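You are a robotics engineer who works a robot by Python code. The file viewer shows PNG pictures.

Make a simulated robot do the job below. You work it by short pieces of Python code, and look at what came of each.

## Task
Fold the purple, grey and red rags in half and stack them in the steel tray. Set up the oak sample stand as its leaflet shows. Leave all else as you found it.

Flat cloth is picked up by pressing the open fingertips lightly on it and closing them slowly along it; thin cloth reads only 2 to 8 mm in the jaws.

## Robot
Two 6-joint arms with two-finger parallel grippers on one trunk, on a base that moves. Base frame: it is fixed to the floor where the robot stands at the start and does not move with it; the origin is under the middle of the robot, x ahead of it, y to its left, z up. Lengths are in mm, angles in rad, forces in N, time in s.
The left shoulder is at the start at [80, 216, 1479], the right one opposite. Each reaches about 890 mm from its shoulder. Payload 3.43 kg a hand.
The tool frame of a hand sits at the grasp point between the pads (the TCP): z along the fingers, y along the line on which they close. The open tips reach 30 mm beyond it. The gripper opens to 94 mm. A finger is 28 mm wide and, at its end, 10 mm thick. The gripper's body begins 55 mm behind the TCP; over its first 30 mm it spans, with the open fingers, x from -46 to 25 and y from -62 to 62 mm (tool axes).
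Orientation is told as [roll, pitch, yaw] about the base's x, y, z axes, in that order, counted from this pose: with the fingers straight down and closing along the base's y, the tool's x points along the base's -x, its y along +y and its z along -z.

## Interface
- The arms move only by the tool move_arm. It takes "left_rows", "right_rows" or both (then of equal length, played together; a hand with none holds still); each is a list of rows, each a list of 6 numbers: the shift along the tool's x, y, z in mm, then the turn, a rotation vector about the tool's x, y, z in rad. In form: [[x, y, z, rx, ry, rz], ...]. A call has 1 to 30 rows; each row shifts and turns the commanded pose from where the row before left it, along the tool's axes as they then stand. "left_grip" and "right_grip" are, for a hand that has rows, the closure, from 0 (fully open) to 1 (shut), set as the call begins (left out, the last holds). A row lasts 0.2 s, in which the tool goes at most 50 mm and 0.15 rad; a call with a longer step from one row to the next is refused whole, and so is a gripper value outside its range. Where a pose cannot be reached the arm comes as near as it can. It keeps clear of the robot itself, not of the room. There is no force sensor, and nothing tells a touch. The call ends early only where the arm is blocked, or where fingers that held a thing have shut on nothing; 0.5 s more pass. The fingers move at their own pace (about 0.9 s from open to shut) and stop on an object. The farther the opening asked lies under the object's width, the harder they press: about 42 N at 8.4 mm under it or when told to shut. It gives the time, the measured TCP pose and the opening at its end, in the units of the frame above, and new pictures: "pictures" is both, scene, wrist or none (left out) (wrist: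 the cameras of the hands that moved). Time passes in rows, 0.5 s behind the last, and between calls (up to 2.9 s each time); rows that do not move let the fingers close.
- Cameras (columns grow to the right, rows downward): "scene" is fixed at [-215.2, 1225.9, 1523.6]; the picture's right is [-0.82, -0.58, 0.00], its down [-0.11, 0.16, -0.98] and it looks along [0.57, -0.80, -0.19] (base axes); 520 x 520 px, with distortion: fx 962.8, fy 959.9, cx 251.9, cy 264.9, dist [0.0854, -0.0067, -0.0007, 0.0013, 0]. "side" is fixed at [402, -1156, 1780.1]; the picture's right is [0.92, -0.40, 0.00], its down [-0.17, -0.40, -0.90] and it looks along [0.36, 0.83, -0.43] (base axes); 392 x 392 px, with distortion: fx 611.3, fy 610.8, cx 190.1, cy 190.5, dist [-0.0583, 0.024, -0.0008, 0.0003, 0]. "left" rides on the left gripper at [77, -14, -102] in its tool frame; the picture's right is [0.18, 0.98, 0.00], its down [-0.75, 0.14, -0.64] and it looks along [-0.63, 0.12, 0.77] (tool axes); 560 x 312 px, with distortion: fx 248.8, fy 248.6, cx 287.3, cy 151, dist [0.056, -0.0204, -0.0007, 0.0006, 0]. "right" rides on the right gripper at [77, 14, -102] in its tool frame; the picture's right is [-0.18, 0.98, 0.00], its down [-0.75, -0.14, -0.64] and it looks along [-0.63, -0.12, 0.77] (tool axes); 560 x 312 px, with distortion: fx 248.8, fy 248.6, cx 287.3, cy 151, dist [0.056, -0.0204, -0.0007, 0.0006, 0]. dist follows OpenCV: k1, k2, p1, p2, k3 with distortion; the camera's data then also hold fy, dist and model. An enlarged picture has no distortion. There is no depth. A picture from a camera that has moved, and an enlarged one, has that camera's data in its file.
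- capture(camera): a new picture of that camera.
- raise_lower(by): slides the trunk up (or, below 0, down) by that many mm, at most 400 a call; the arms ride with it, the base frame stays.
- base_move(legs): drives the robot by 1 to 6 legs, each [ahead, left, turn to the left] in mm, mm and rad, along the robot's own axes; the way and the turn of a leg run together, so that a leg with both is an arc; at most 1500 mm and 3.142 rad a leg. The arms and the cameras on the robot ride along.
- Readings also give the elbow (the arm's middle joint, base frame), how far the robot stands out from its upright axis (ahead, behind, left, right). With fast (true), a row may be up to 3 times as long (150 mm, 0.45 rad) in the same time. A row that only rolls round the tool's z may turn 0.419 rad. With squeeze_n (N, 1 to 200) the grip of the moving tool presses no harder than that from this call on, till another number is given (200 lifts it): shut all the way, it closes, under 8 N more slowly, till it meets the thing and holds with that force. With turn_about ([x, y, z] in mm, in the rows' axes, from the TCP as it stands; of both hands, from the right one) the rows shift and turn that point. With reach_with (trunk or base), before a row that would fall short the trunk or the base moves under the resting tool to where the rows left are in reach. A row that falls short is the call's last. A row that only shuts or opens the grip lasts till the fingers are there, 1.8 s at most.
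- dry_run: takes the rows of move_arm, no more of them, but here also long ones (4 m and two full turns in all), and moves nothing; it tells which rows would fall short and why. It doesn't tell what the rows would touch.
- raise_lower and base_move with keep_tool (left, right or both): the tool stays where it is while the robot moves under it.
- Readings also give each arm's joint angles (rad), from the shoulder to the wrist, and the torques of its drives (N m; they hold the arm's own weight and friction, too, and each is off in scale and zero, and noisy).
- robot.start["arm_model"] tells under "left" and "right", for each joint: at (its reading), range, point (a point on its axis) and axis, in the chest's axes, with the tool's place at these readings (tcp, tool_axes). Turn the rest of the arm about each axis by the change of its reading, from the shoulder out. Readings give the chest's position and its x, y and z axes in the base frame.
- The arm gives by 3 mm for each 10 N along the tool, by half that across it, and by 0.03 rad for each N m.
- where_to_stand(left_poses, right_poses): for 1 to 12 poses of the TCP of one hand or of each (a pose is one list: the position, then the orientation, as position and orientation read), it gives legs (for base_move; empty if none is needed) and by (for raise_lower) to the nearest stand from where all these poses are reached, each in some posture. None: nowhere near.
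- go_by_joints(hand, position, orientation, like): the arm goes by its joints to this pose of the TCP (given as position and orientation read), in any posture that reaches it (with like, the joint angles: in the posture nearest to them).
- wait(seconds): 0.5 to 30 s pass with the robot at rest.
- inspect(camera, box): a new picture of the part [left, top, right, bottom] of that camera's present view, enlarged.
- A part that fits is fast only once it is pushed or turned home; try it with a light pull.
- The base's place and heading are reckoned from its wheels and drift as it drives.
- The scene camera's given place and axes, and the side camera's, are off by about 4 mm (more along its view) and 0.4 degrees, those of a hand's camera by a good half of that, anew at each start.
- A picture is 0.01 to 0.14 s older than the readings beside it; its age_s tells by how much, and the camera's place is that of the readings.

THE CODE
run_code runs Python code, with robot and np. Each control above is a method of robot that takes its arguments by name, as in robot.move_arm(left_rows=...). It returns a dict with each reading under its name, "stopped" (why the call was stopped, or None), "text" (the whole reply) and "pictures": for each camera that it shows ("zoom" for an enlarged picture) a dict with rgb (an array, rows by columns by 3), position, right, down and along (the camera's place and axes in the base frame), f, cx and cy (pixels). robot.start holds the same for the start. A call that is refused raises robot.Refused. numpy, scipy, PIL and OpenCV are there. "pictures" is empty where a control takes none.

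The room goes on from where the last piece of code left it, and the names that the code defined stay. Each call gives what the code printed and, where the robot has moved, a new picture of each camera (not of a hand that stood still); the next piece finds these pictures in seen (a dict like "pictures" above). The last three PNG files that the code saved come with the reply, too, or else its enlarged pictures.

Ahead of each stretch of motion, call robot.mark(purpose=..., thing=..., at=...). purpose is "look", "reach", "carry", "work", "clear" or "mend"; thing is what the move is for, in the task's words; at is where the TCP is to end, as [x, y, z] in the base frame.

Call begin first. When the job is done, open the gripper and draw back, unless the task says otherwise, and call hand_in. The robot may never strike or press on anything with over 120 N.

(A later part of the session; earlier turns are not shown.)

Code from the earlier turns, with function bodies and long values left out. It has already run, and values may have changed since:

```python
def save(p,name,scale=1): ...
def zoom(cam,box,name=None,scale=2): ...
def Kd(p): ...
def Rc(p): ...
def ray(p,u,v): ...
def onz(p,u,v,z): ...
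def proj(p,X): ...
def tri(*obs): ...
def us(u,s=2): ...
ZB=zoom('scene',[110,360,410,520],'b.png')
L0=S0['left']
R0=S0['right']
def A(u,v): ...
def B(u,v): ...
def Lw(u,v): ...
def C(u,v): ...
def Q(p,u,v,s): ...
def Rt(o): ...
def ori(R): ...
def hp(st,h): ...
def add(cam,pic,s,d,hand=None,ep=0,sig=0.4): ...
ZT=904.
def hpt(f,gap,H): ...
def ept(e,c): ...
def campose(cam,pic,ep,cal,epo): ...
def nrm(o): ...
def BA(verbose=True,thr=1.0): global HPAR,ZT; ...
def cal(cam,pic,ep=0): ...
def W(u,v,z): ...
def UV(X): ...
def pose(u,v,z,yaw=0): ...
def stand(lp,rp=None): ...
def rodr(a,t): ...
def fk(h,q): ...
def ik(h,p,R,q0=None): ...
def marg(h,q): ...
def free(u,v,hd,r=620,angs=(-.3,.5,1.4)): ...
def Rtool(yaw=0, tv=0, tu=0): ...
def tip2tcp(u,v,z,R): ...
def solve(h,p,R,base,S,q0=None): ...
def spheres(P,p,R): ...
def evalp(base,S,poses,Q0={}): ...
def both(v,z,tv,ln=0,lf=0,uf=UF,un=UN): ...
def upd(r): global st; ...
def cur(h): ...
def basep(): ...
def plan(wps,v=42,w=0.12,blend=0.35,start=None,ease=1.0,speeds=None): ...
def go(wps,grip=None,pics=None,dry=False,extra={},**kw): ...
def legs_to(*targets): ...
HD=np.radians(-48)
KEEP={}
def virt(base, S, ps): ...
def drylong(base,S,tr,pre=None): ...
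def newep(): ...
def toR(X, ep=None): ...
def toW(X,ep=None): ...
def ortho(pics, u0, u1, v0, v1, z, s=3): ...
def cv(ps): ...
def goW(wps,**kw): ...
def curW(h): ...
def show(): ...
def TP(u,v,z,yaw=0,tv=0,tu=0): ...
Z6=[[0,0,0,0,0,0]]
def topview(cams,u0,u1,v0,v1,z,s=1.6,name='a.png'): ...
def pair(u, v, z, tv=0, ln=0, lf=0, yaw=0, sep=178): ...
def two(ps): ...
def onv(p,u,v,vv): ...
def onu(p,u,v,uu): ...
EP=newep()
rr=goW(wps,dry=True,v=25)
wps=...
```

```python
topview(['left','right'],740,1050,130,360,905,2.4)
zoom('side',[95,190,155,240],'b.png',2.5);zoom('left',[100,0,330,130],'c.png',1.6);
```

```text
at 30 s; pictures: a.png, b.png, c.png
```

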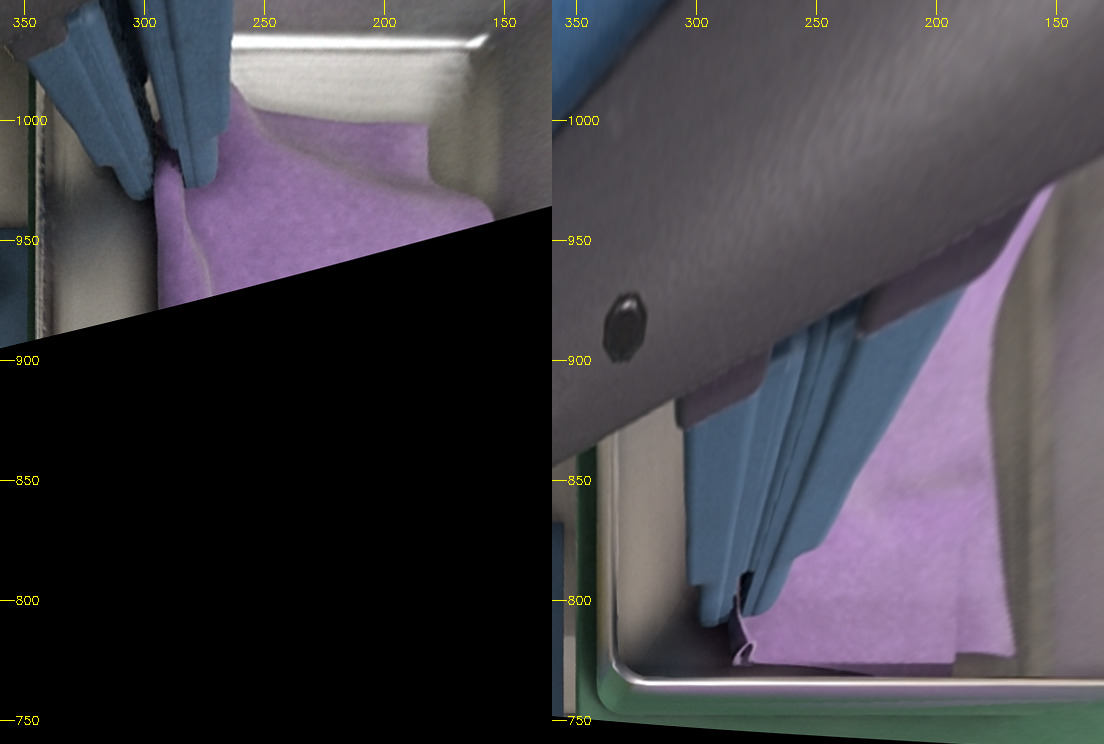

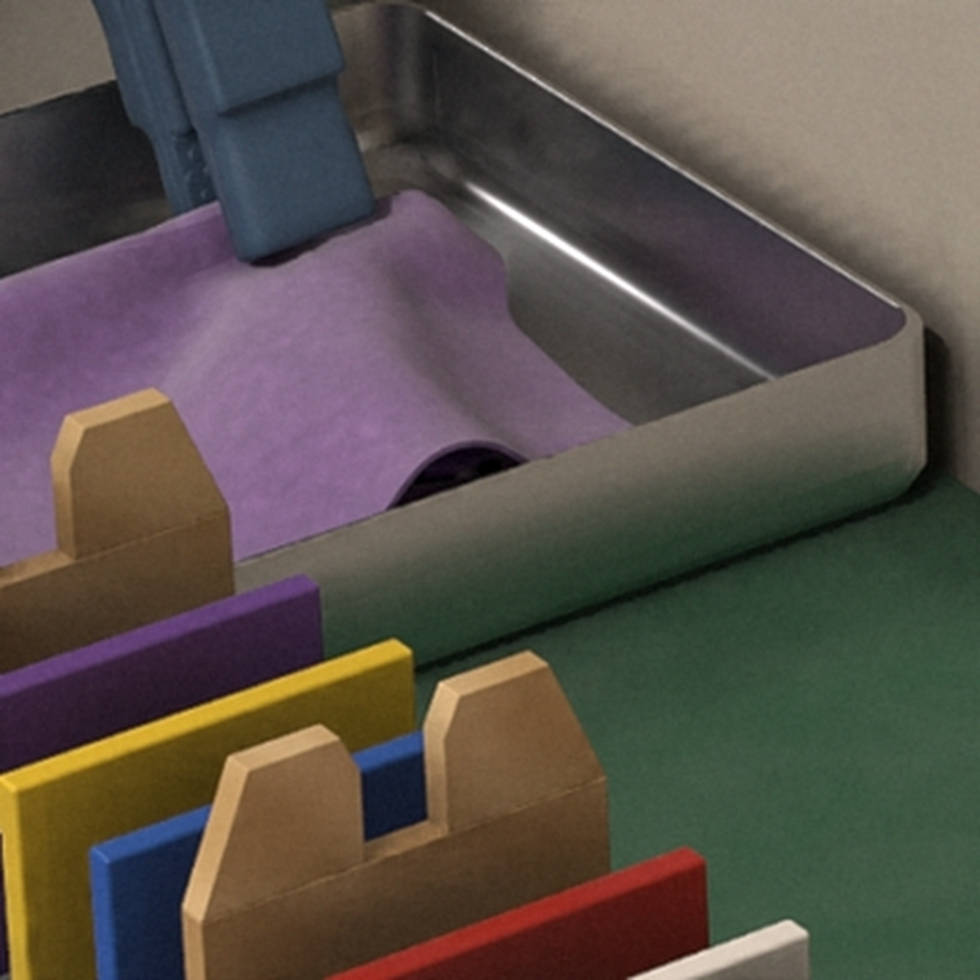

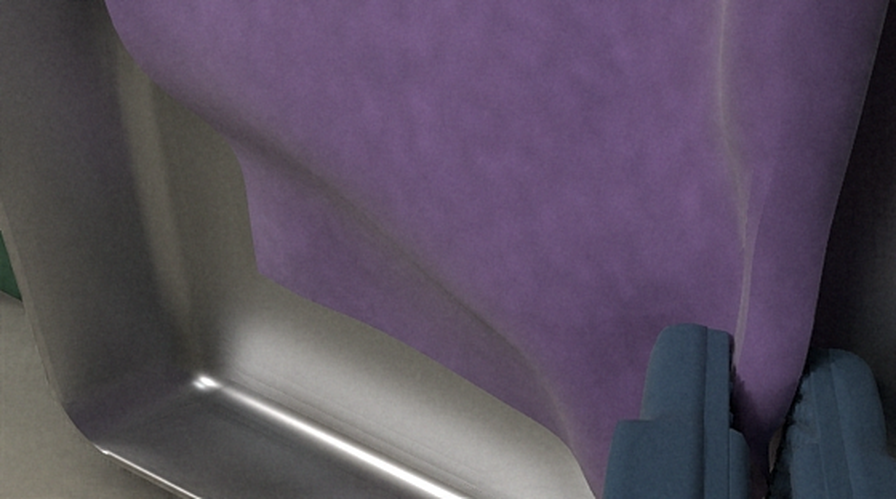

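```python
wps={'left':[TP(983,299,913,0,25,0)],'right':[TP(798,299,913.5,0,25,-3)]}
rr=goW(wps,dry=True,v=6)
if 'every row' in rr['text']:
    robot.mark(purpose='work',thing='purple rag',at=[float(x) for x in toR(wps['left'][-1][0])])
    r=goW(wps,v=6);show()
    zoom('side',[35,160,160,260],'a.png',2.5)
    wps={'left':[TP(983,300,916,0,25,0),TP(980,311,945,0,22,-3),TP(965,305,975,0,12,-5)],'right':[TP(798,300,916,0,25,-3),TP(798,311,945,0,22,-5),TP(783,305,975,0,12,-8)]}
    goW(wps,dry=True,speeds=[1.5,12,25])
```

```text
3 rows: right hand would fall short: row 2 (row 2: the arm would meet the robot's body; short by 4.0 mm and 0.017 rad; no clear posture reaches the last pose from here; it does with the base 0.0 mm ahead and 100.0 to the left; it does with the tool turned by [0.227, -0.105, 0.087] rad about the base axes; with reach_with the robot looks for a place from which the rows are in reach)
at 30 s; pictures: scene, side
```

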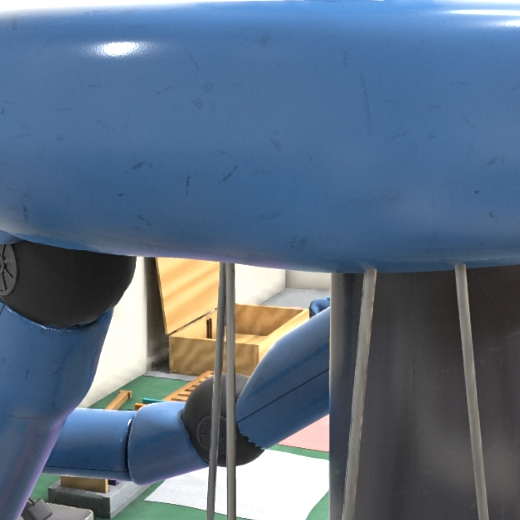

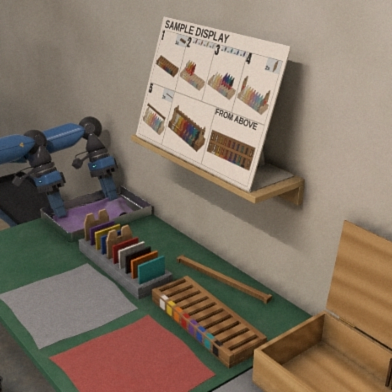

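```python
wps={'left':[TP(983,299,913,0,25,0)],'right':[TP(798,299,913.5,0,22,-6)]}
rr=goW(wps,dry=True,v=6)
if 'every row' in rr['text']:
    robot.mark(purpose='work',thing='purple rag',at=[float(x) for x in toR(wps['left'][-1][0])])
    r=goW(wps,v=6);show()
    zoom('side',[35,160,160,260],'a.png',2.5)
    wps={'left':[TP(983,300,916,0,25,0),TP(980,311,945,0,22,-3),TP(965,305,975,0,12,-5)],'right':[TP(798,300,916,0,22,-6),TP(798,311,945,0,18,-9),TP(783,305,975,0,10,-10)]}
    goW(wps,dry=True,speeds=[1.5,12,25])
```

```text
3 rows: every row is in reach
left tip [981.3 298.7 912.6] rot [-25.3   0.1  -0.2] gap 10.1 tq [1.62, 18.59, -0.55, 10.18, 0.01, 0.87, -0.08]
right tip [798.7 299.7 914. ] rot [-22.4  -6.    2.5] gap 2.4 tq [-0.12, 20.5, 1.02, 5.41, -0.34, -0.85, -0.01]
base [288.  524.3] -48.33 S 1389.9 t 31.1 stopped None
8 rows: every row is in reach
at 31 s; pictures: scene, right, left, side, a.png
```

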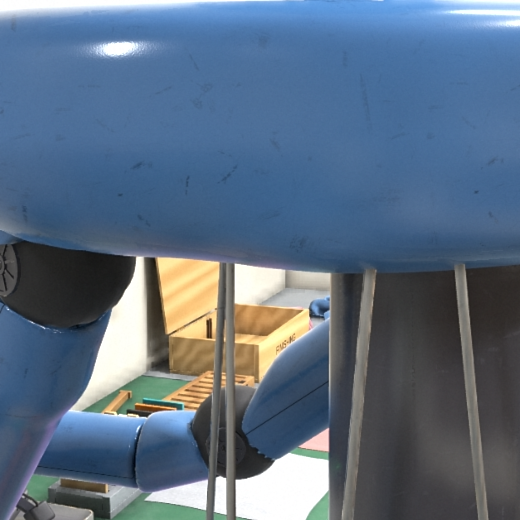

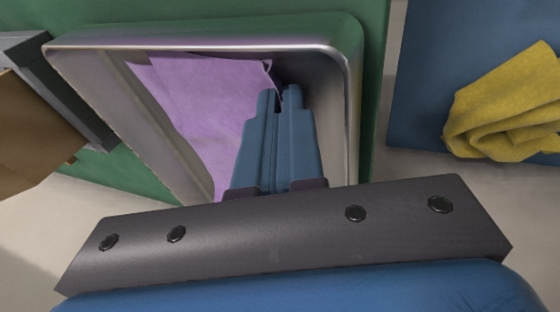

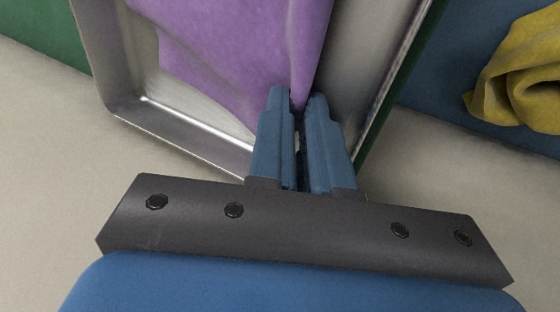

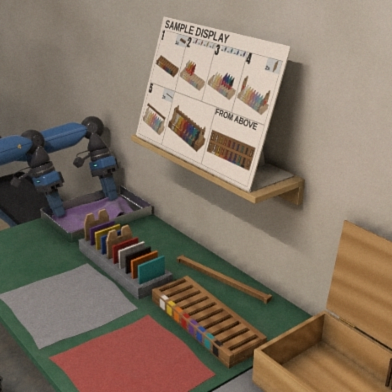

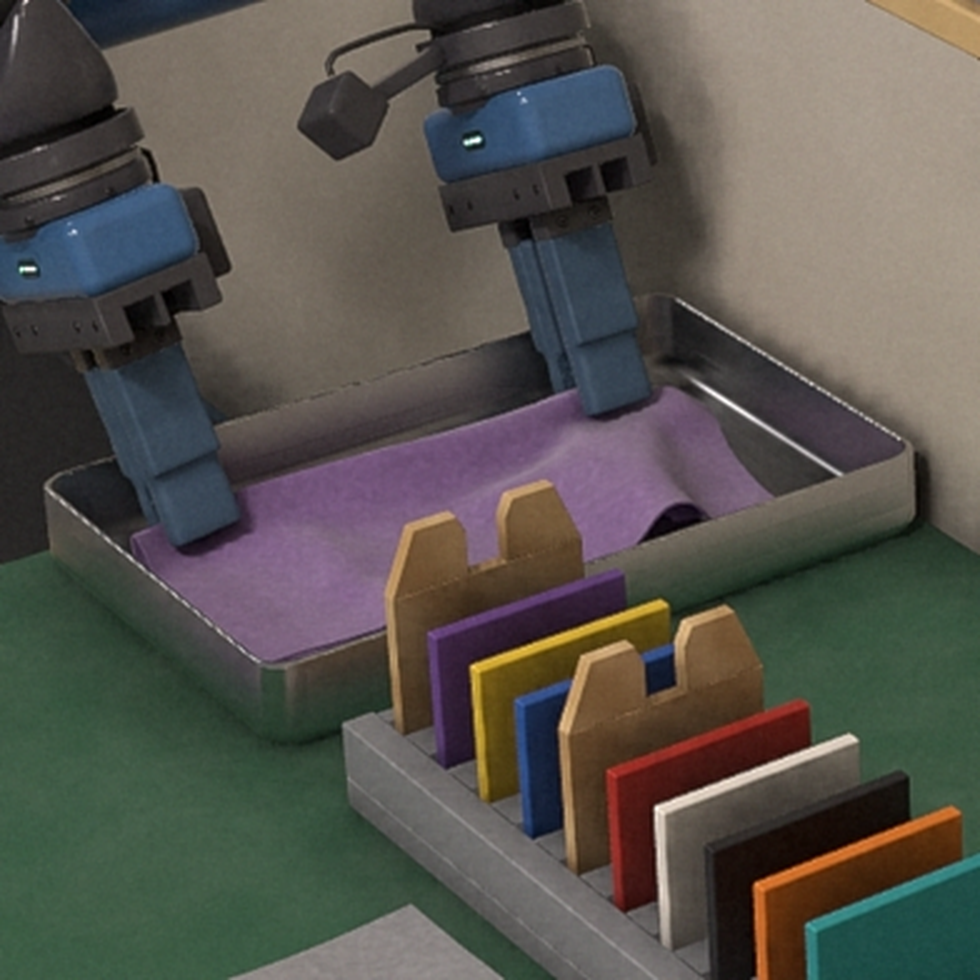

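```python
robot.mark(purpose='clear',thing='purple rag',at=[float(x) for x in toR(wps['left'][-1][0])])
upd(robot.move_arm(left_rows=Z6,right_rows=Z6,left_grip=1-22/94,right_grip=1-20/94))
wps={'left':[TP(981,311,942,0,22,-3),TP(965,300,975,0,10,-5)],'right':[TP(798,311,942,0,18,-9),TP(783,300,975,0,8,-10)]}
r=goW(wps,speeds=[12,25]);show()
zoom('side',[35,160,160,260],'a.png',2.5)
topview(['left','right'],740,1050,130,360,905,2.4,'b.png')
```

```text
left tip [964.8 300.3 975.3] rot [-10.2  -5.2   1.2] gap 22.1 tq [0.17, 16.84, -0.36, 9.5, 0.18, 0.22, -0.06]
right tip [783.  300.6 975. ] rot [ -8.2 -10.    1.4] gap 19.4 tq [-0.41, 21.23, 1.01, 6.5, -0.23, 0.23, -0.02]
base [288.  524.2] -48.33 S 1389.9 t 33.8 stopped None
at 34 s; pictures: scene, right, left, side, a.png, b.png
```

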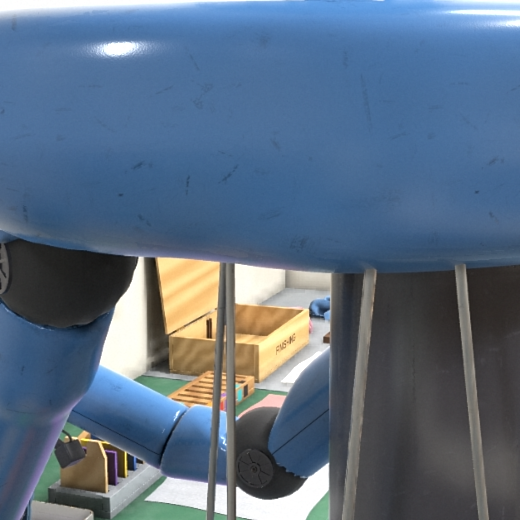

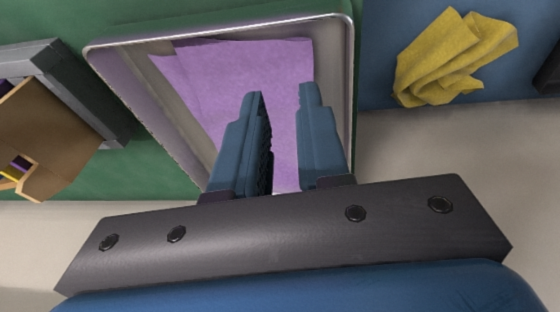

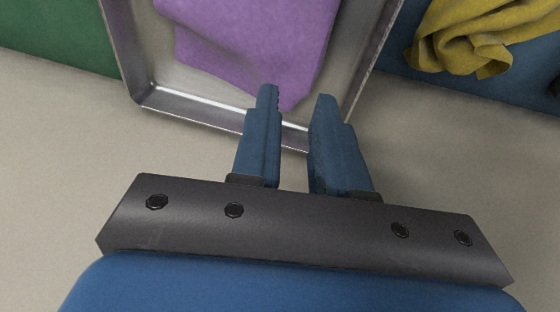

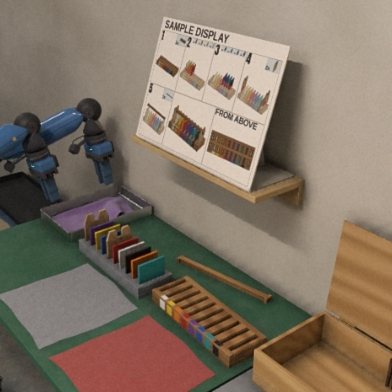

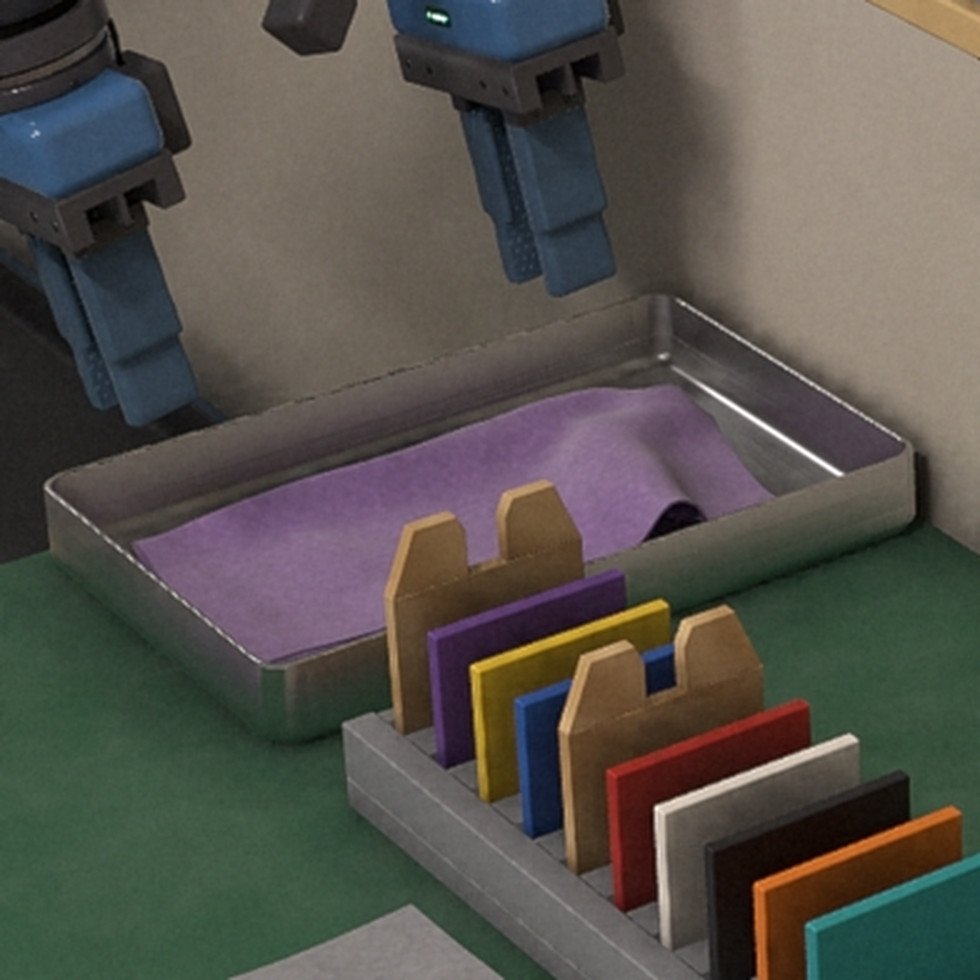

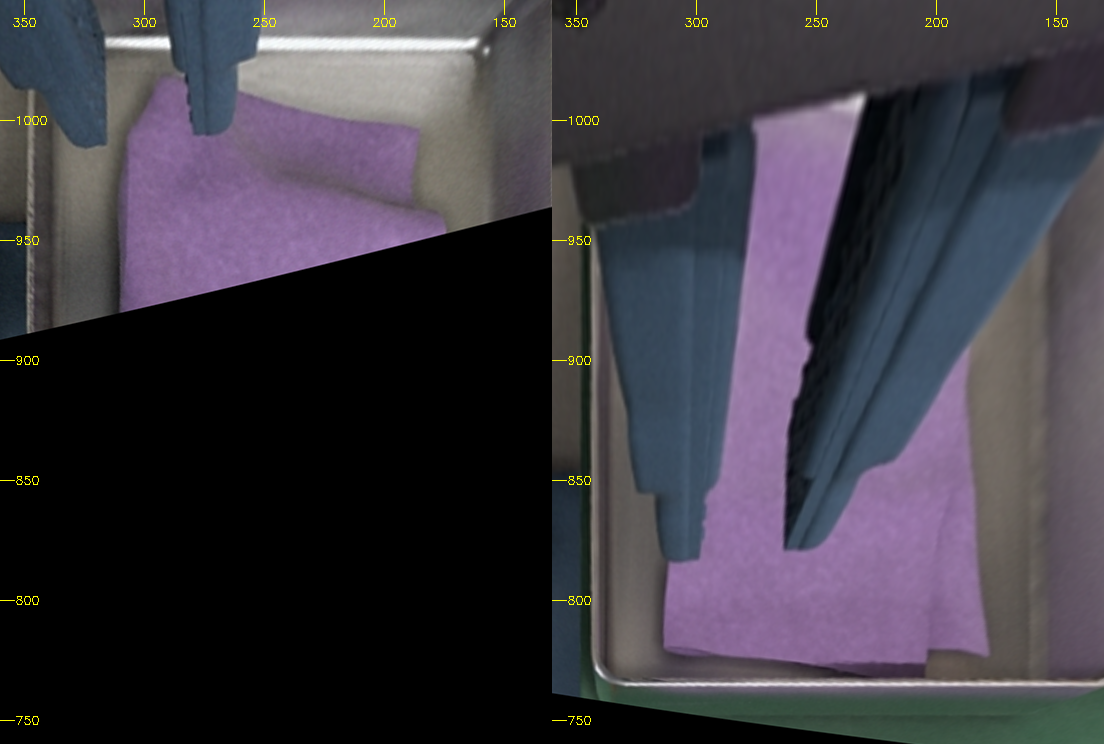

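```python
zoom('left',[130,0,330,125],'a.png',2);zoom('side',[100,195,145,235],'b.png',2.5);zoom('right',[130,20,330,130],'c.png',2);
```

```text
at 34 s; pictures: a.png, b.png, c.png
```

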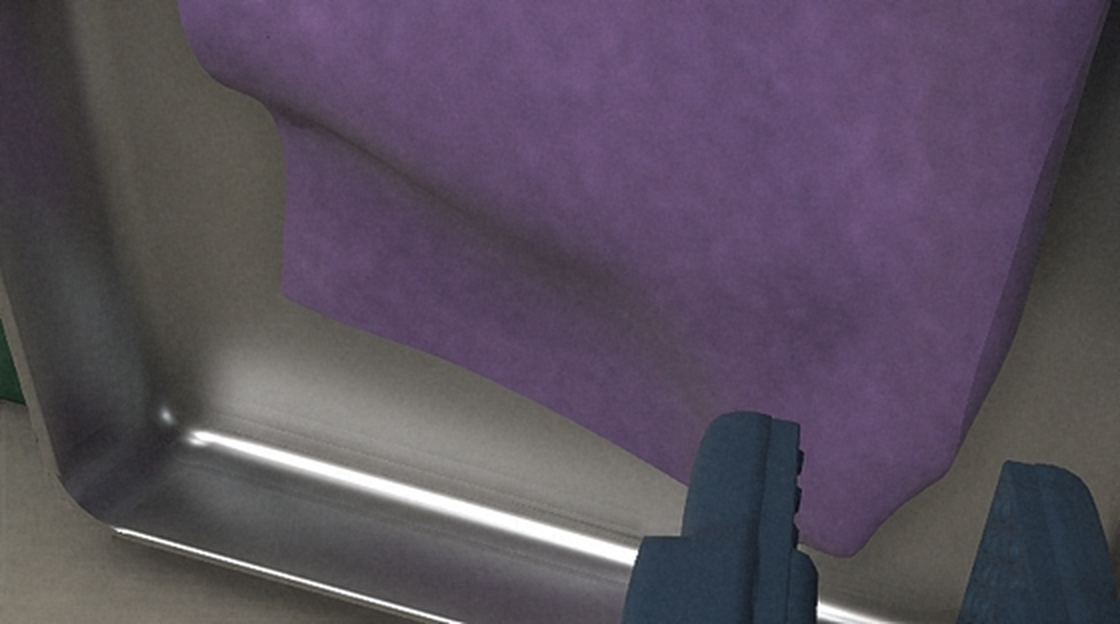

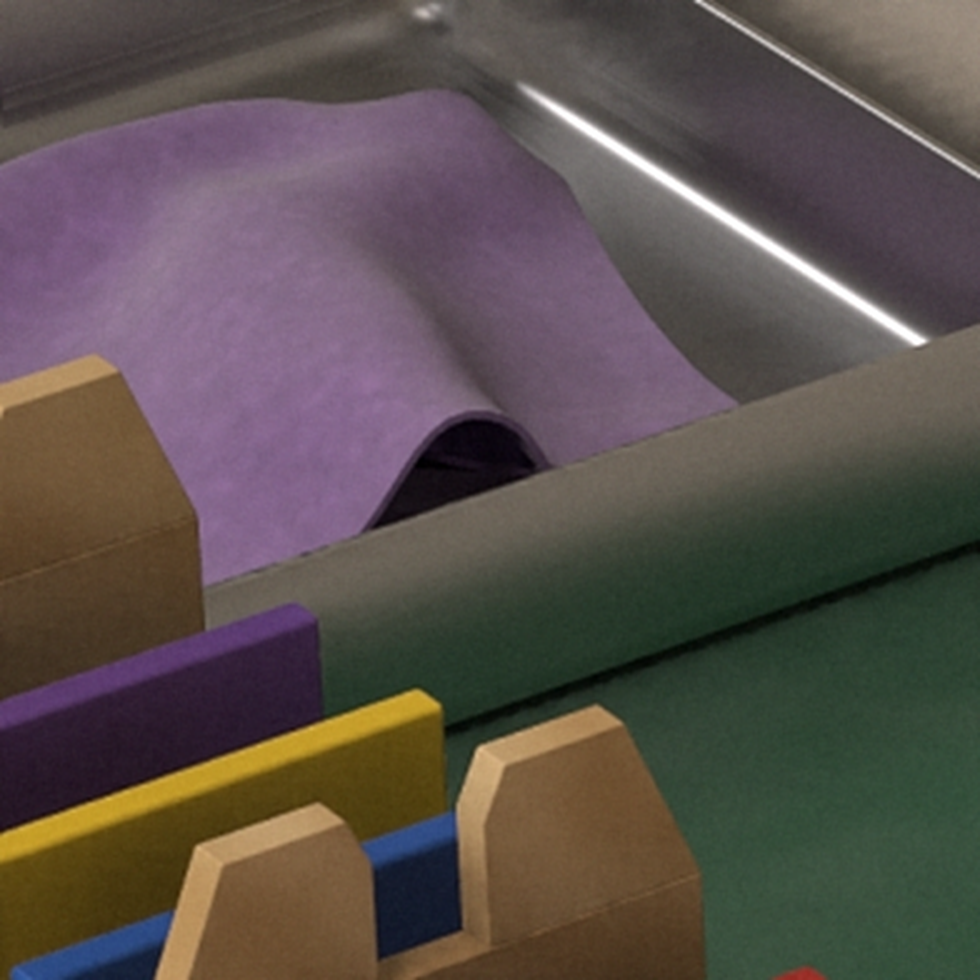

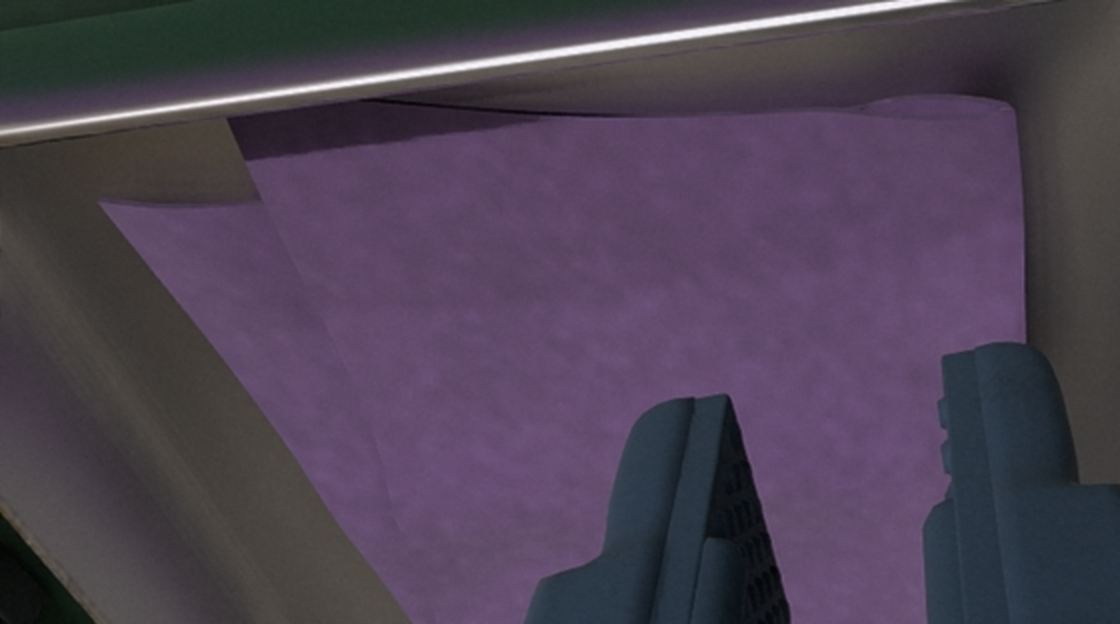

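```python
cl=cal('left',robot.capture(camera='left')['pictures']['left'],EP)
print('wall',UV(onz(cl,0,47,899)),UV(onz(cl,119,78,899)))
wps={'left':[TP(990,235,955,0,0,-18),TP(996,216,925,0,0,-20),TP(996,216,907.5,0,0,-20)],'right':[TP(715,190,975,0,0,-4),TP(690,152,975,0,0,0),TP(687,147,975,0,0,0)]}
rr=goW(wps,dry=True,speeds=[35,25,7])
```

```text
wall [1042.    -5.3  899. ] [1038.8  118.6  899. ]
10 rows: every row is in reach
at 34 s; pictures: scene, side
```

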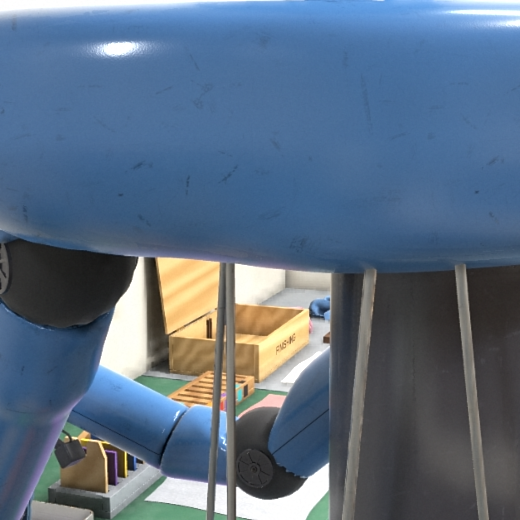

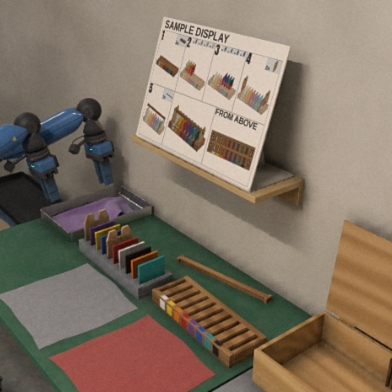

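```python
wps={'left':[TP(990,238,955,0,0,-18),TP(996,221,925,0,0,-20),TP(996,221,907,0,0,-20)],'right':[TP(715,190,975,0,0,-4),TP(690,152,975,0,0,0),TP(687,147,975,0,0,0)]}
robot.mark(purpose='work',thing='purple rag',at=[float(x) for x in toR(TP(1018,221,907,0,0,-20)[0])])
r=goW(wps,speeds=[35,25,7],grip={'right':50});show()
zoom('side',[85,175,160,250],'a.png',2);
```

```text
left tip [995.9 219.9 910.1] rot [ -0.2 -19.9  -0.2] gap 22.1 tq [0.1, 14.9, -0.42, 7.27, -0.08, -0.12, -0.09]
right tip [686.5 145.9 974.7] rot [ 0.  -0.1  0.1] gap 49.4 tq [-0.26, 19.21, 1.13, 6.38, 0.05, -0.05, -0.11]
base [288.  524.3] -48.33 S 1390.0 t 36.0 stopped None
at 36 s; pictures: scene, right, left, side, a.png
```

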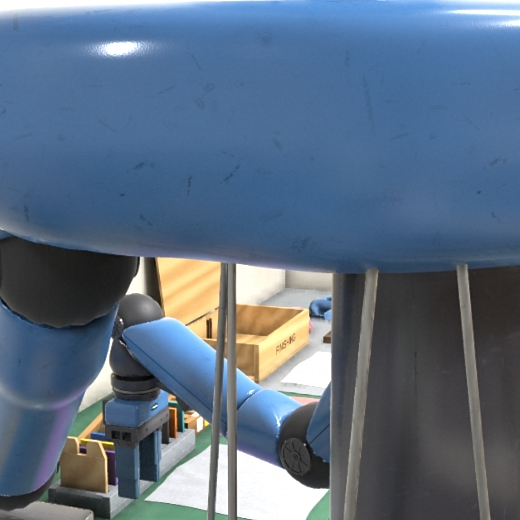

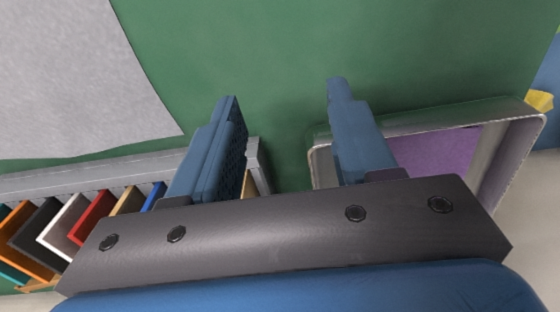

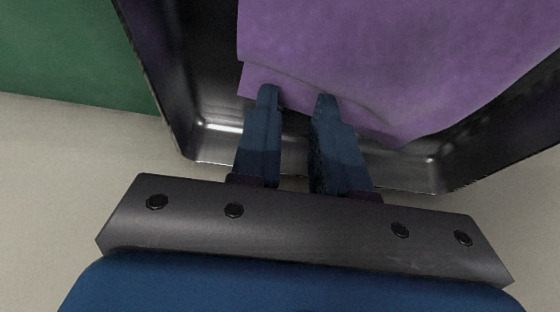

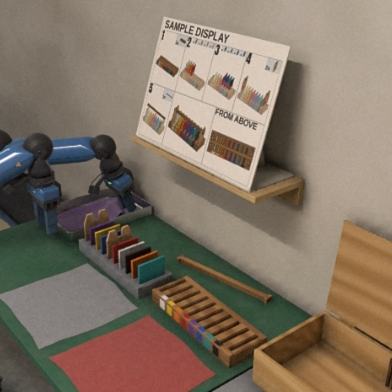

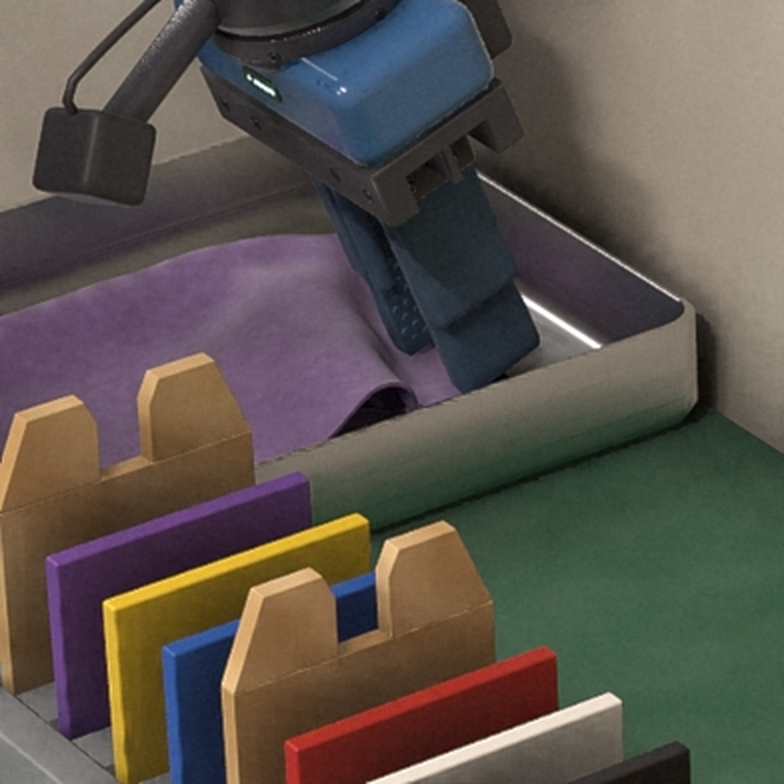

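```python
def rel(h,du=0,dv=0,dz=0,p=None):
    p0,R=p or curW(h);return (p0+W(du,dv,dz),R)
r=goW({'left':[rel('left',21,0,1)]},v=6);show()
zoom('side',[85,175,160,250],'a.png',2);
```

```text
left tip [1015.2  219.2  910.1] rot [  0.  -19.9  -0.2] gap 22.1 tq [1.32, 17.99, -0.42, 8.78, -0.66, 0.53, -0.08]
right tip [686.4 146.2 974.8] rot [ 0.  -0.1  0.1] gap 49.4 tq [-0.19, 19.62, 0.86, 6.3, 0.04, -0.06, -0.07]
base [288.  524.3] -48.33 S 1389.9 t 37.4 stopped None
at 37 s; pictures: scene, left, side, a.png
```

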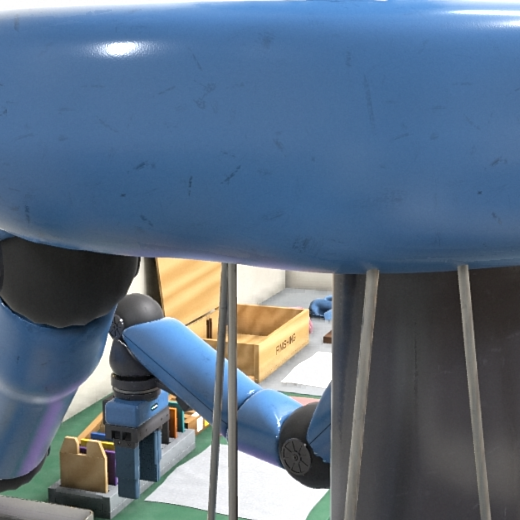

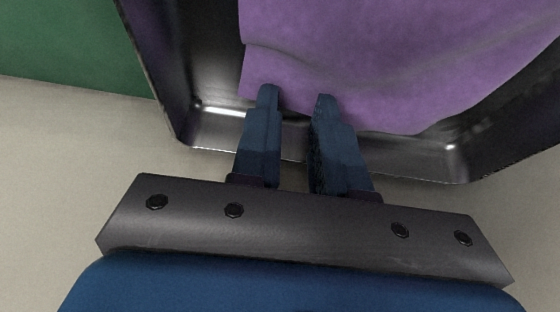

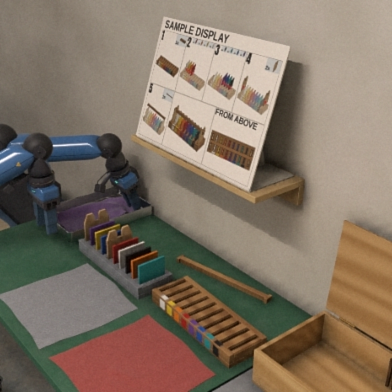

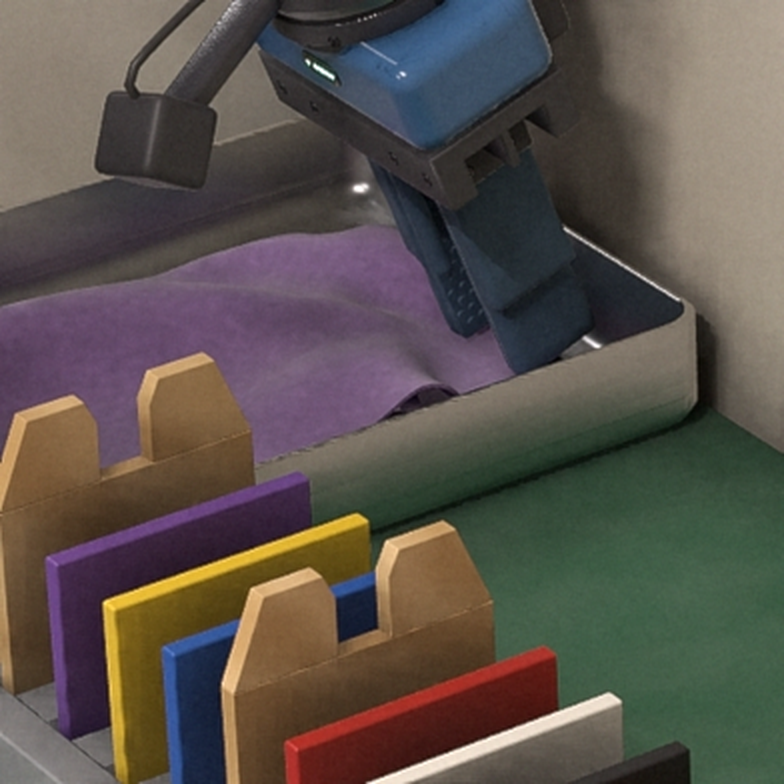

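```python
wps={'left':[TP(1010,219,940,0,0,-19),TP(905,205,1005,0,0,-5)]}
robot.mark(purpose='clear',thing='purple rag',at=[float(x) for x in toR(wps['left'][-1][0])])
r=goW(wps,speeds=[20,40]);show()
zoom('side',[35,160,160,260],'a.png',2.5)
topview(['left'],740,1050,130,360,905,2.4,'b.png')
```

```text
left tip [ 906.9  205.8 1002.5] rot [-0.1 -5.4  0.1] gap 22.1 tq [-0.32, 18.95, -0.5, 8.46, -0.04, -0.05, -0.04]
right tip [687.1 145.9 974.5] rot [ 0.  -0.1  0.1] gap 49.4 tq [-0.33, 18.92, 0.89, 6.29, 0.07, -0.06, -0.09]
base [288.  524.3] -48.33 S 1389.9 t 38.9 stopped None
at 39 s; pictures: scene, left, side, a.png, b.png
```

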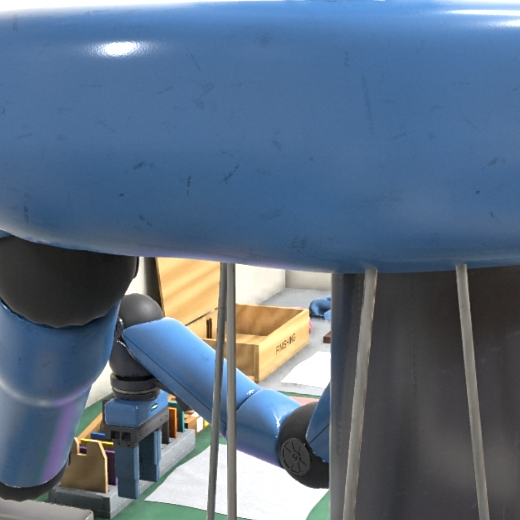

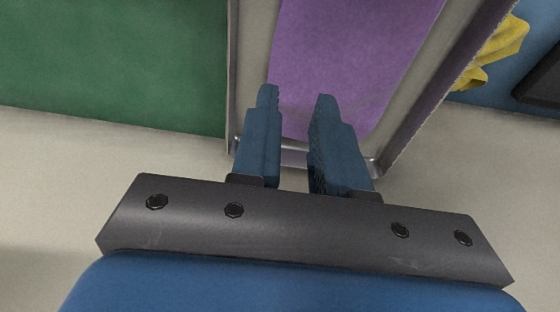

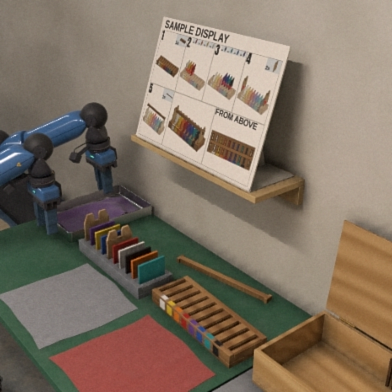

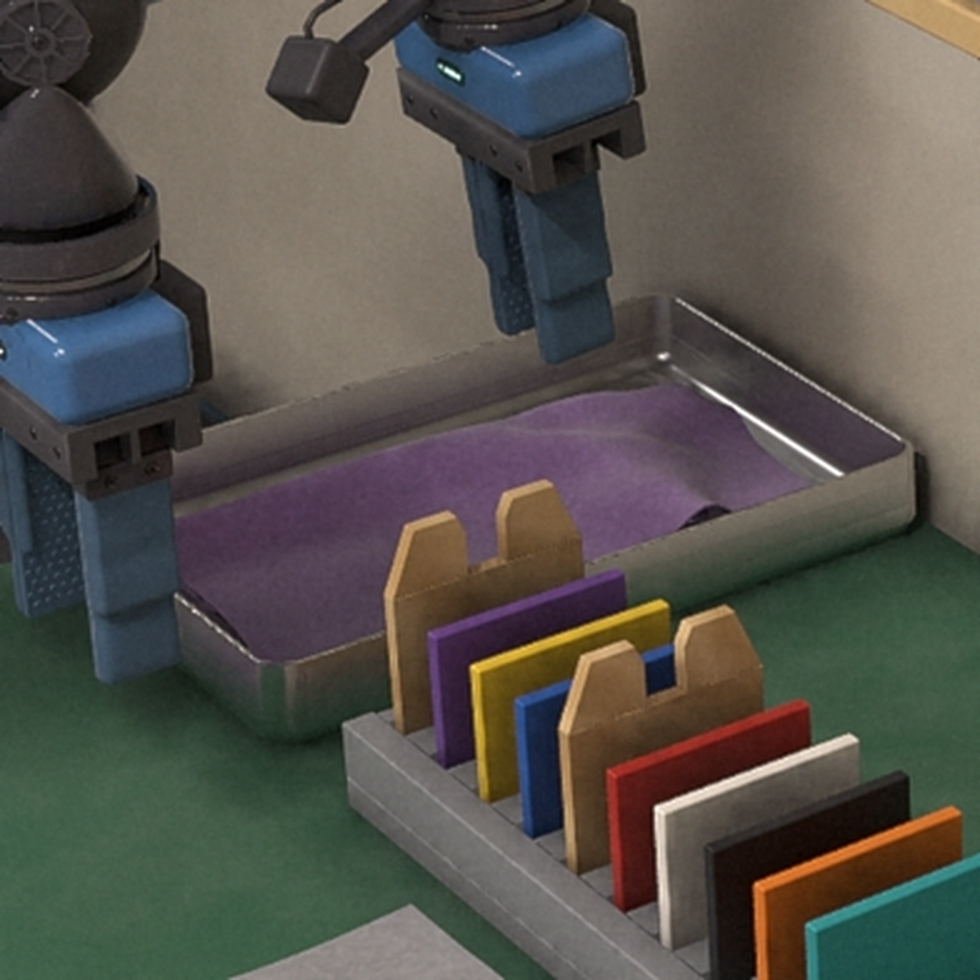

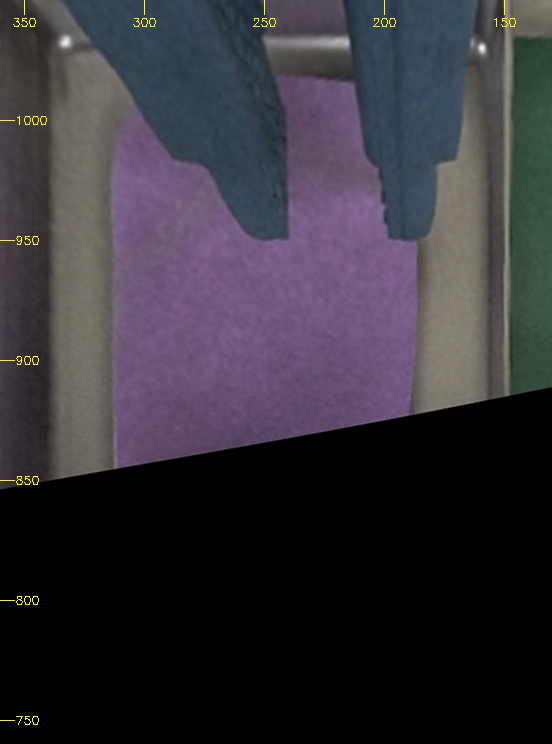

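```python
zoom('side',[95,190,150,240],'a.png',2.5)
zs=cal('side',zoom('side',[0,255,145,360]))
topview([zs,cal('left',L0,0),cal('scene',ZB)],460,780,-240,70,ZT,1.6,'b.png')
zs=cal('side',zoom('side',[45,300,225,392]))
topview([zs,cal('right',R0,0),cal('scene',ZB)],460,780,-525,-215,ZT,1.6,'c.png')
```

```text
at 39 s; pictures: a.png, b.png, c.png
```

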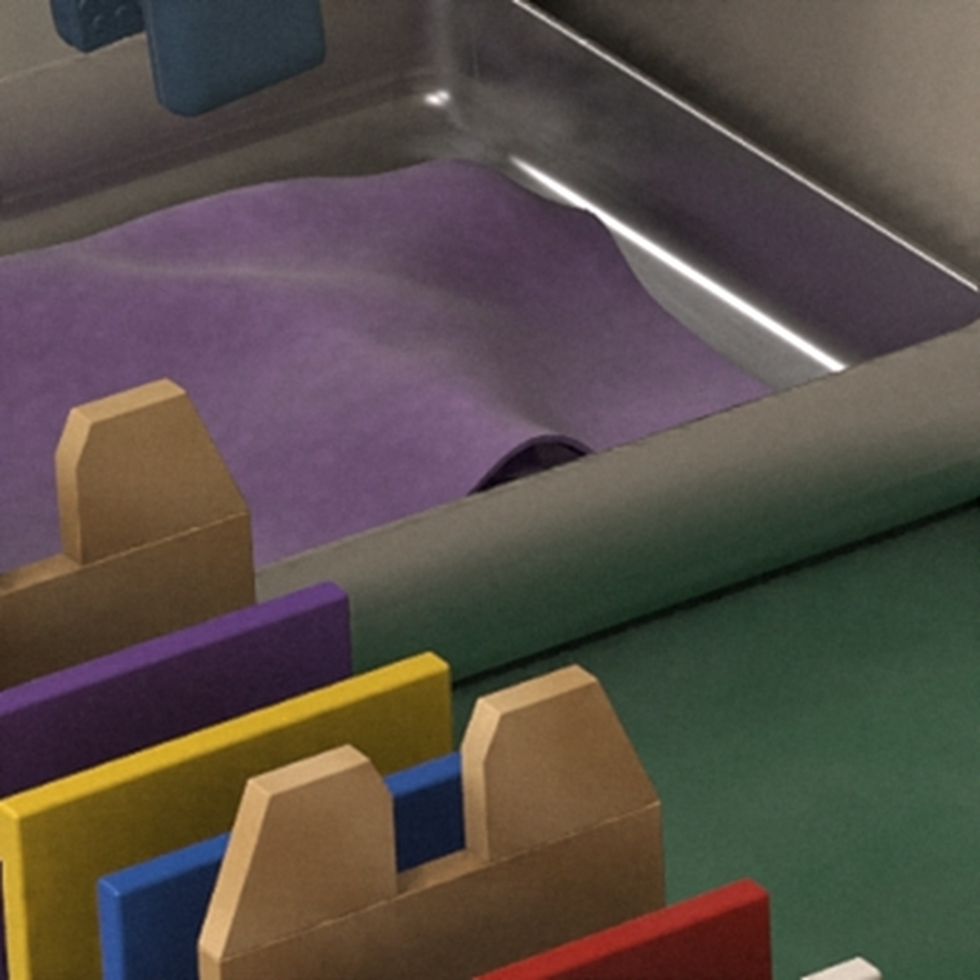

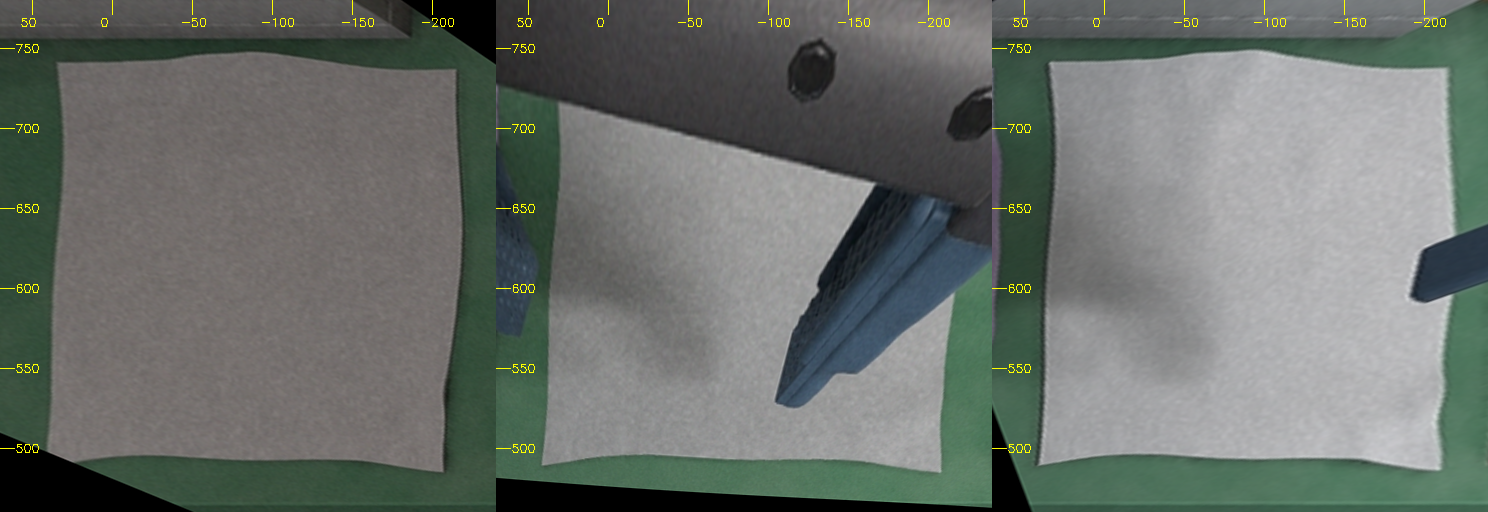

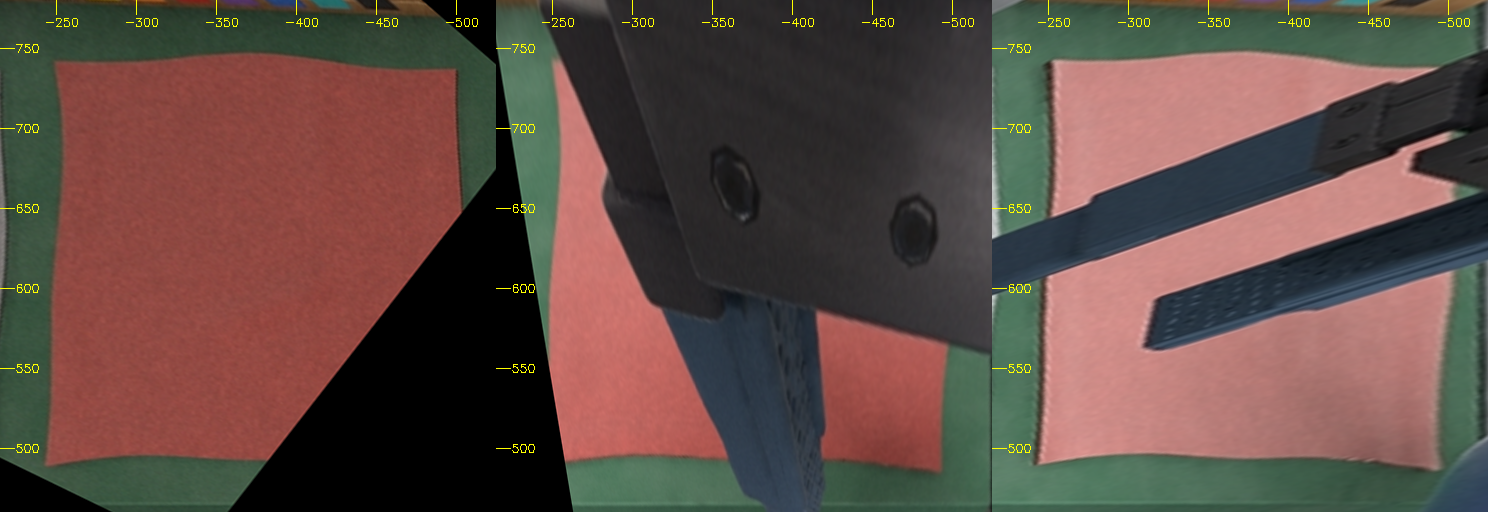

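```python
print('limit case',evalp((285.4,520.1,np.radians(-48.6)),1390,[(TP(983,299,913,0,25,0),TP(798,299,913.5,0,25,-3)),(TP(983,299,913,0,25,0),TP(798,299,913.5,0,22,-6)),pair(977,135,1032,0,5,4,sep=180)]))
res_=[]
for ub in range(70,131,20):
  for vb in range(310,391,20):
    for S in (1420,1435):
        tr=[pair(723,0,897,sep=204),pair(723,0,1000,0,5,5,sep=206),pair(723,0,1065,0,10,10,sep=208)]
        o=evalp((ub,vb,HD),S,tr);m=o.min(0)
        res_.append((round(min(m[0],m[1],m[2],3*m[3],3*m[4]),1) if o[:,5].max()<1 else -99,ub,vb,S,m[:5]))
res_.sort(key=lambda t:-t[0])
for r_ in res_[:5]: print('  ',r_)
res_=[]
for vb in range(505,546,10):
  for S in (1375,1390,1405):
    tr=[pair(1001,132,1032,0,5,10,sep=208),pair(1001,262,950,17,6,10,sep=208),pair(1001,299,917,22,7,10,sep=208),pair(1001,311,945,19,8,10,sep=208)]
    o=evalp((285,vb,np.radians(-48.5)),S,tr);m=o.min(0)
    res_.append((round(min(m[0],m[1],m[2],3*m[3],3*m[4]),1) if o[:,5].max()<1 else -99,vb,S,m[:5]))
res_.sort(key=lambda t:-t[0])
for r_ in res_[:5]: print('  ',r_)
```

```text
limit case [[ 6.9 92.6 11.1 22.5 28.1  0. ]
 [22.8 92.6 25.2 22.5 27.4  0. ]
 [36.8 11.7 40.5 18.7 12.1  0. ]]
   (np.float64(6.6), 70, 310, 1435, array([30. , 15.8, 37.9,  4.8,  2.2]))
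   (np.float64(3.8), 70, 330, 1435, array([35.9,  3.8, 34.3,  6.7,  2.7]))
   (np.float64(2.7), 90, 350, 1435, array([43.9,  3.9, 47.1,  6.6,  0.9]))
   (np.float64(1.7), 70, 330, 1420, array([34. , 10.3, 41.2,  4.7,  0.6]))
   (np.float64(1.2), 90, 330, 1435, array([38.1, 16.6, 51.5,  4.5,  0.4]))
   (np.float64(12.3), 505, 1390, array([12.3, 19.2, 32.8, 20.6, 10.5]))
   (np.float64(12.3), 515, 1390, array([15.6, 12.3, 34.1, 21.4, 11.1]))
   (np.float64(11.6), 515, 1375, array([11.6, 15. , 39.9, 19.1,  9.1]))
   (np.float64(9.6), 505, 1405, array([ 9.6, 16.2, 26.8, 22.9, 12.5]))
   (np.float64(9.3), 515, 1405, array([11.8,  9.3, 28. , 23.7, 13.1]))
at 39 s; pictures: none, as the robot has not moved
```

```python
save(KEEP['sc_rack1'],'a.png',2);save(KEEP['sd_rack1'],'b.png',2.5);save(KEEP['sd_rack2'],'c.png',2.5)
```

```text
at 39 s; pictures: a.png, b.png, c.png
```

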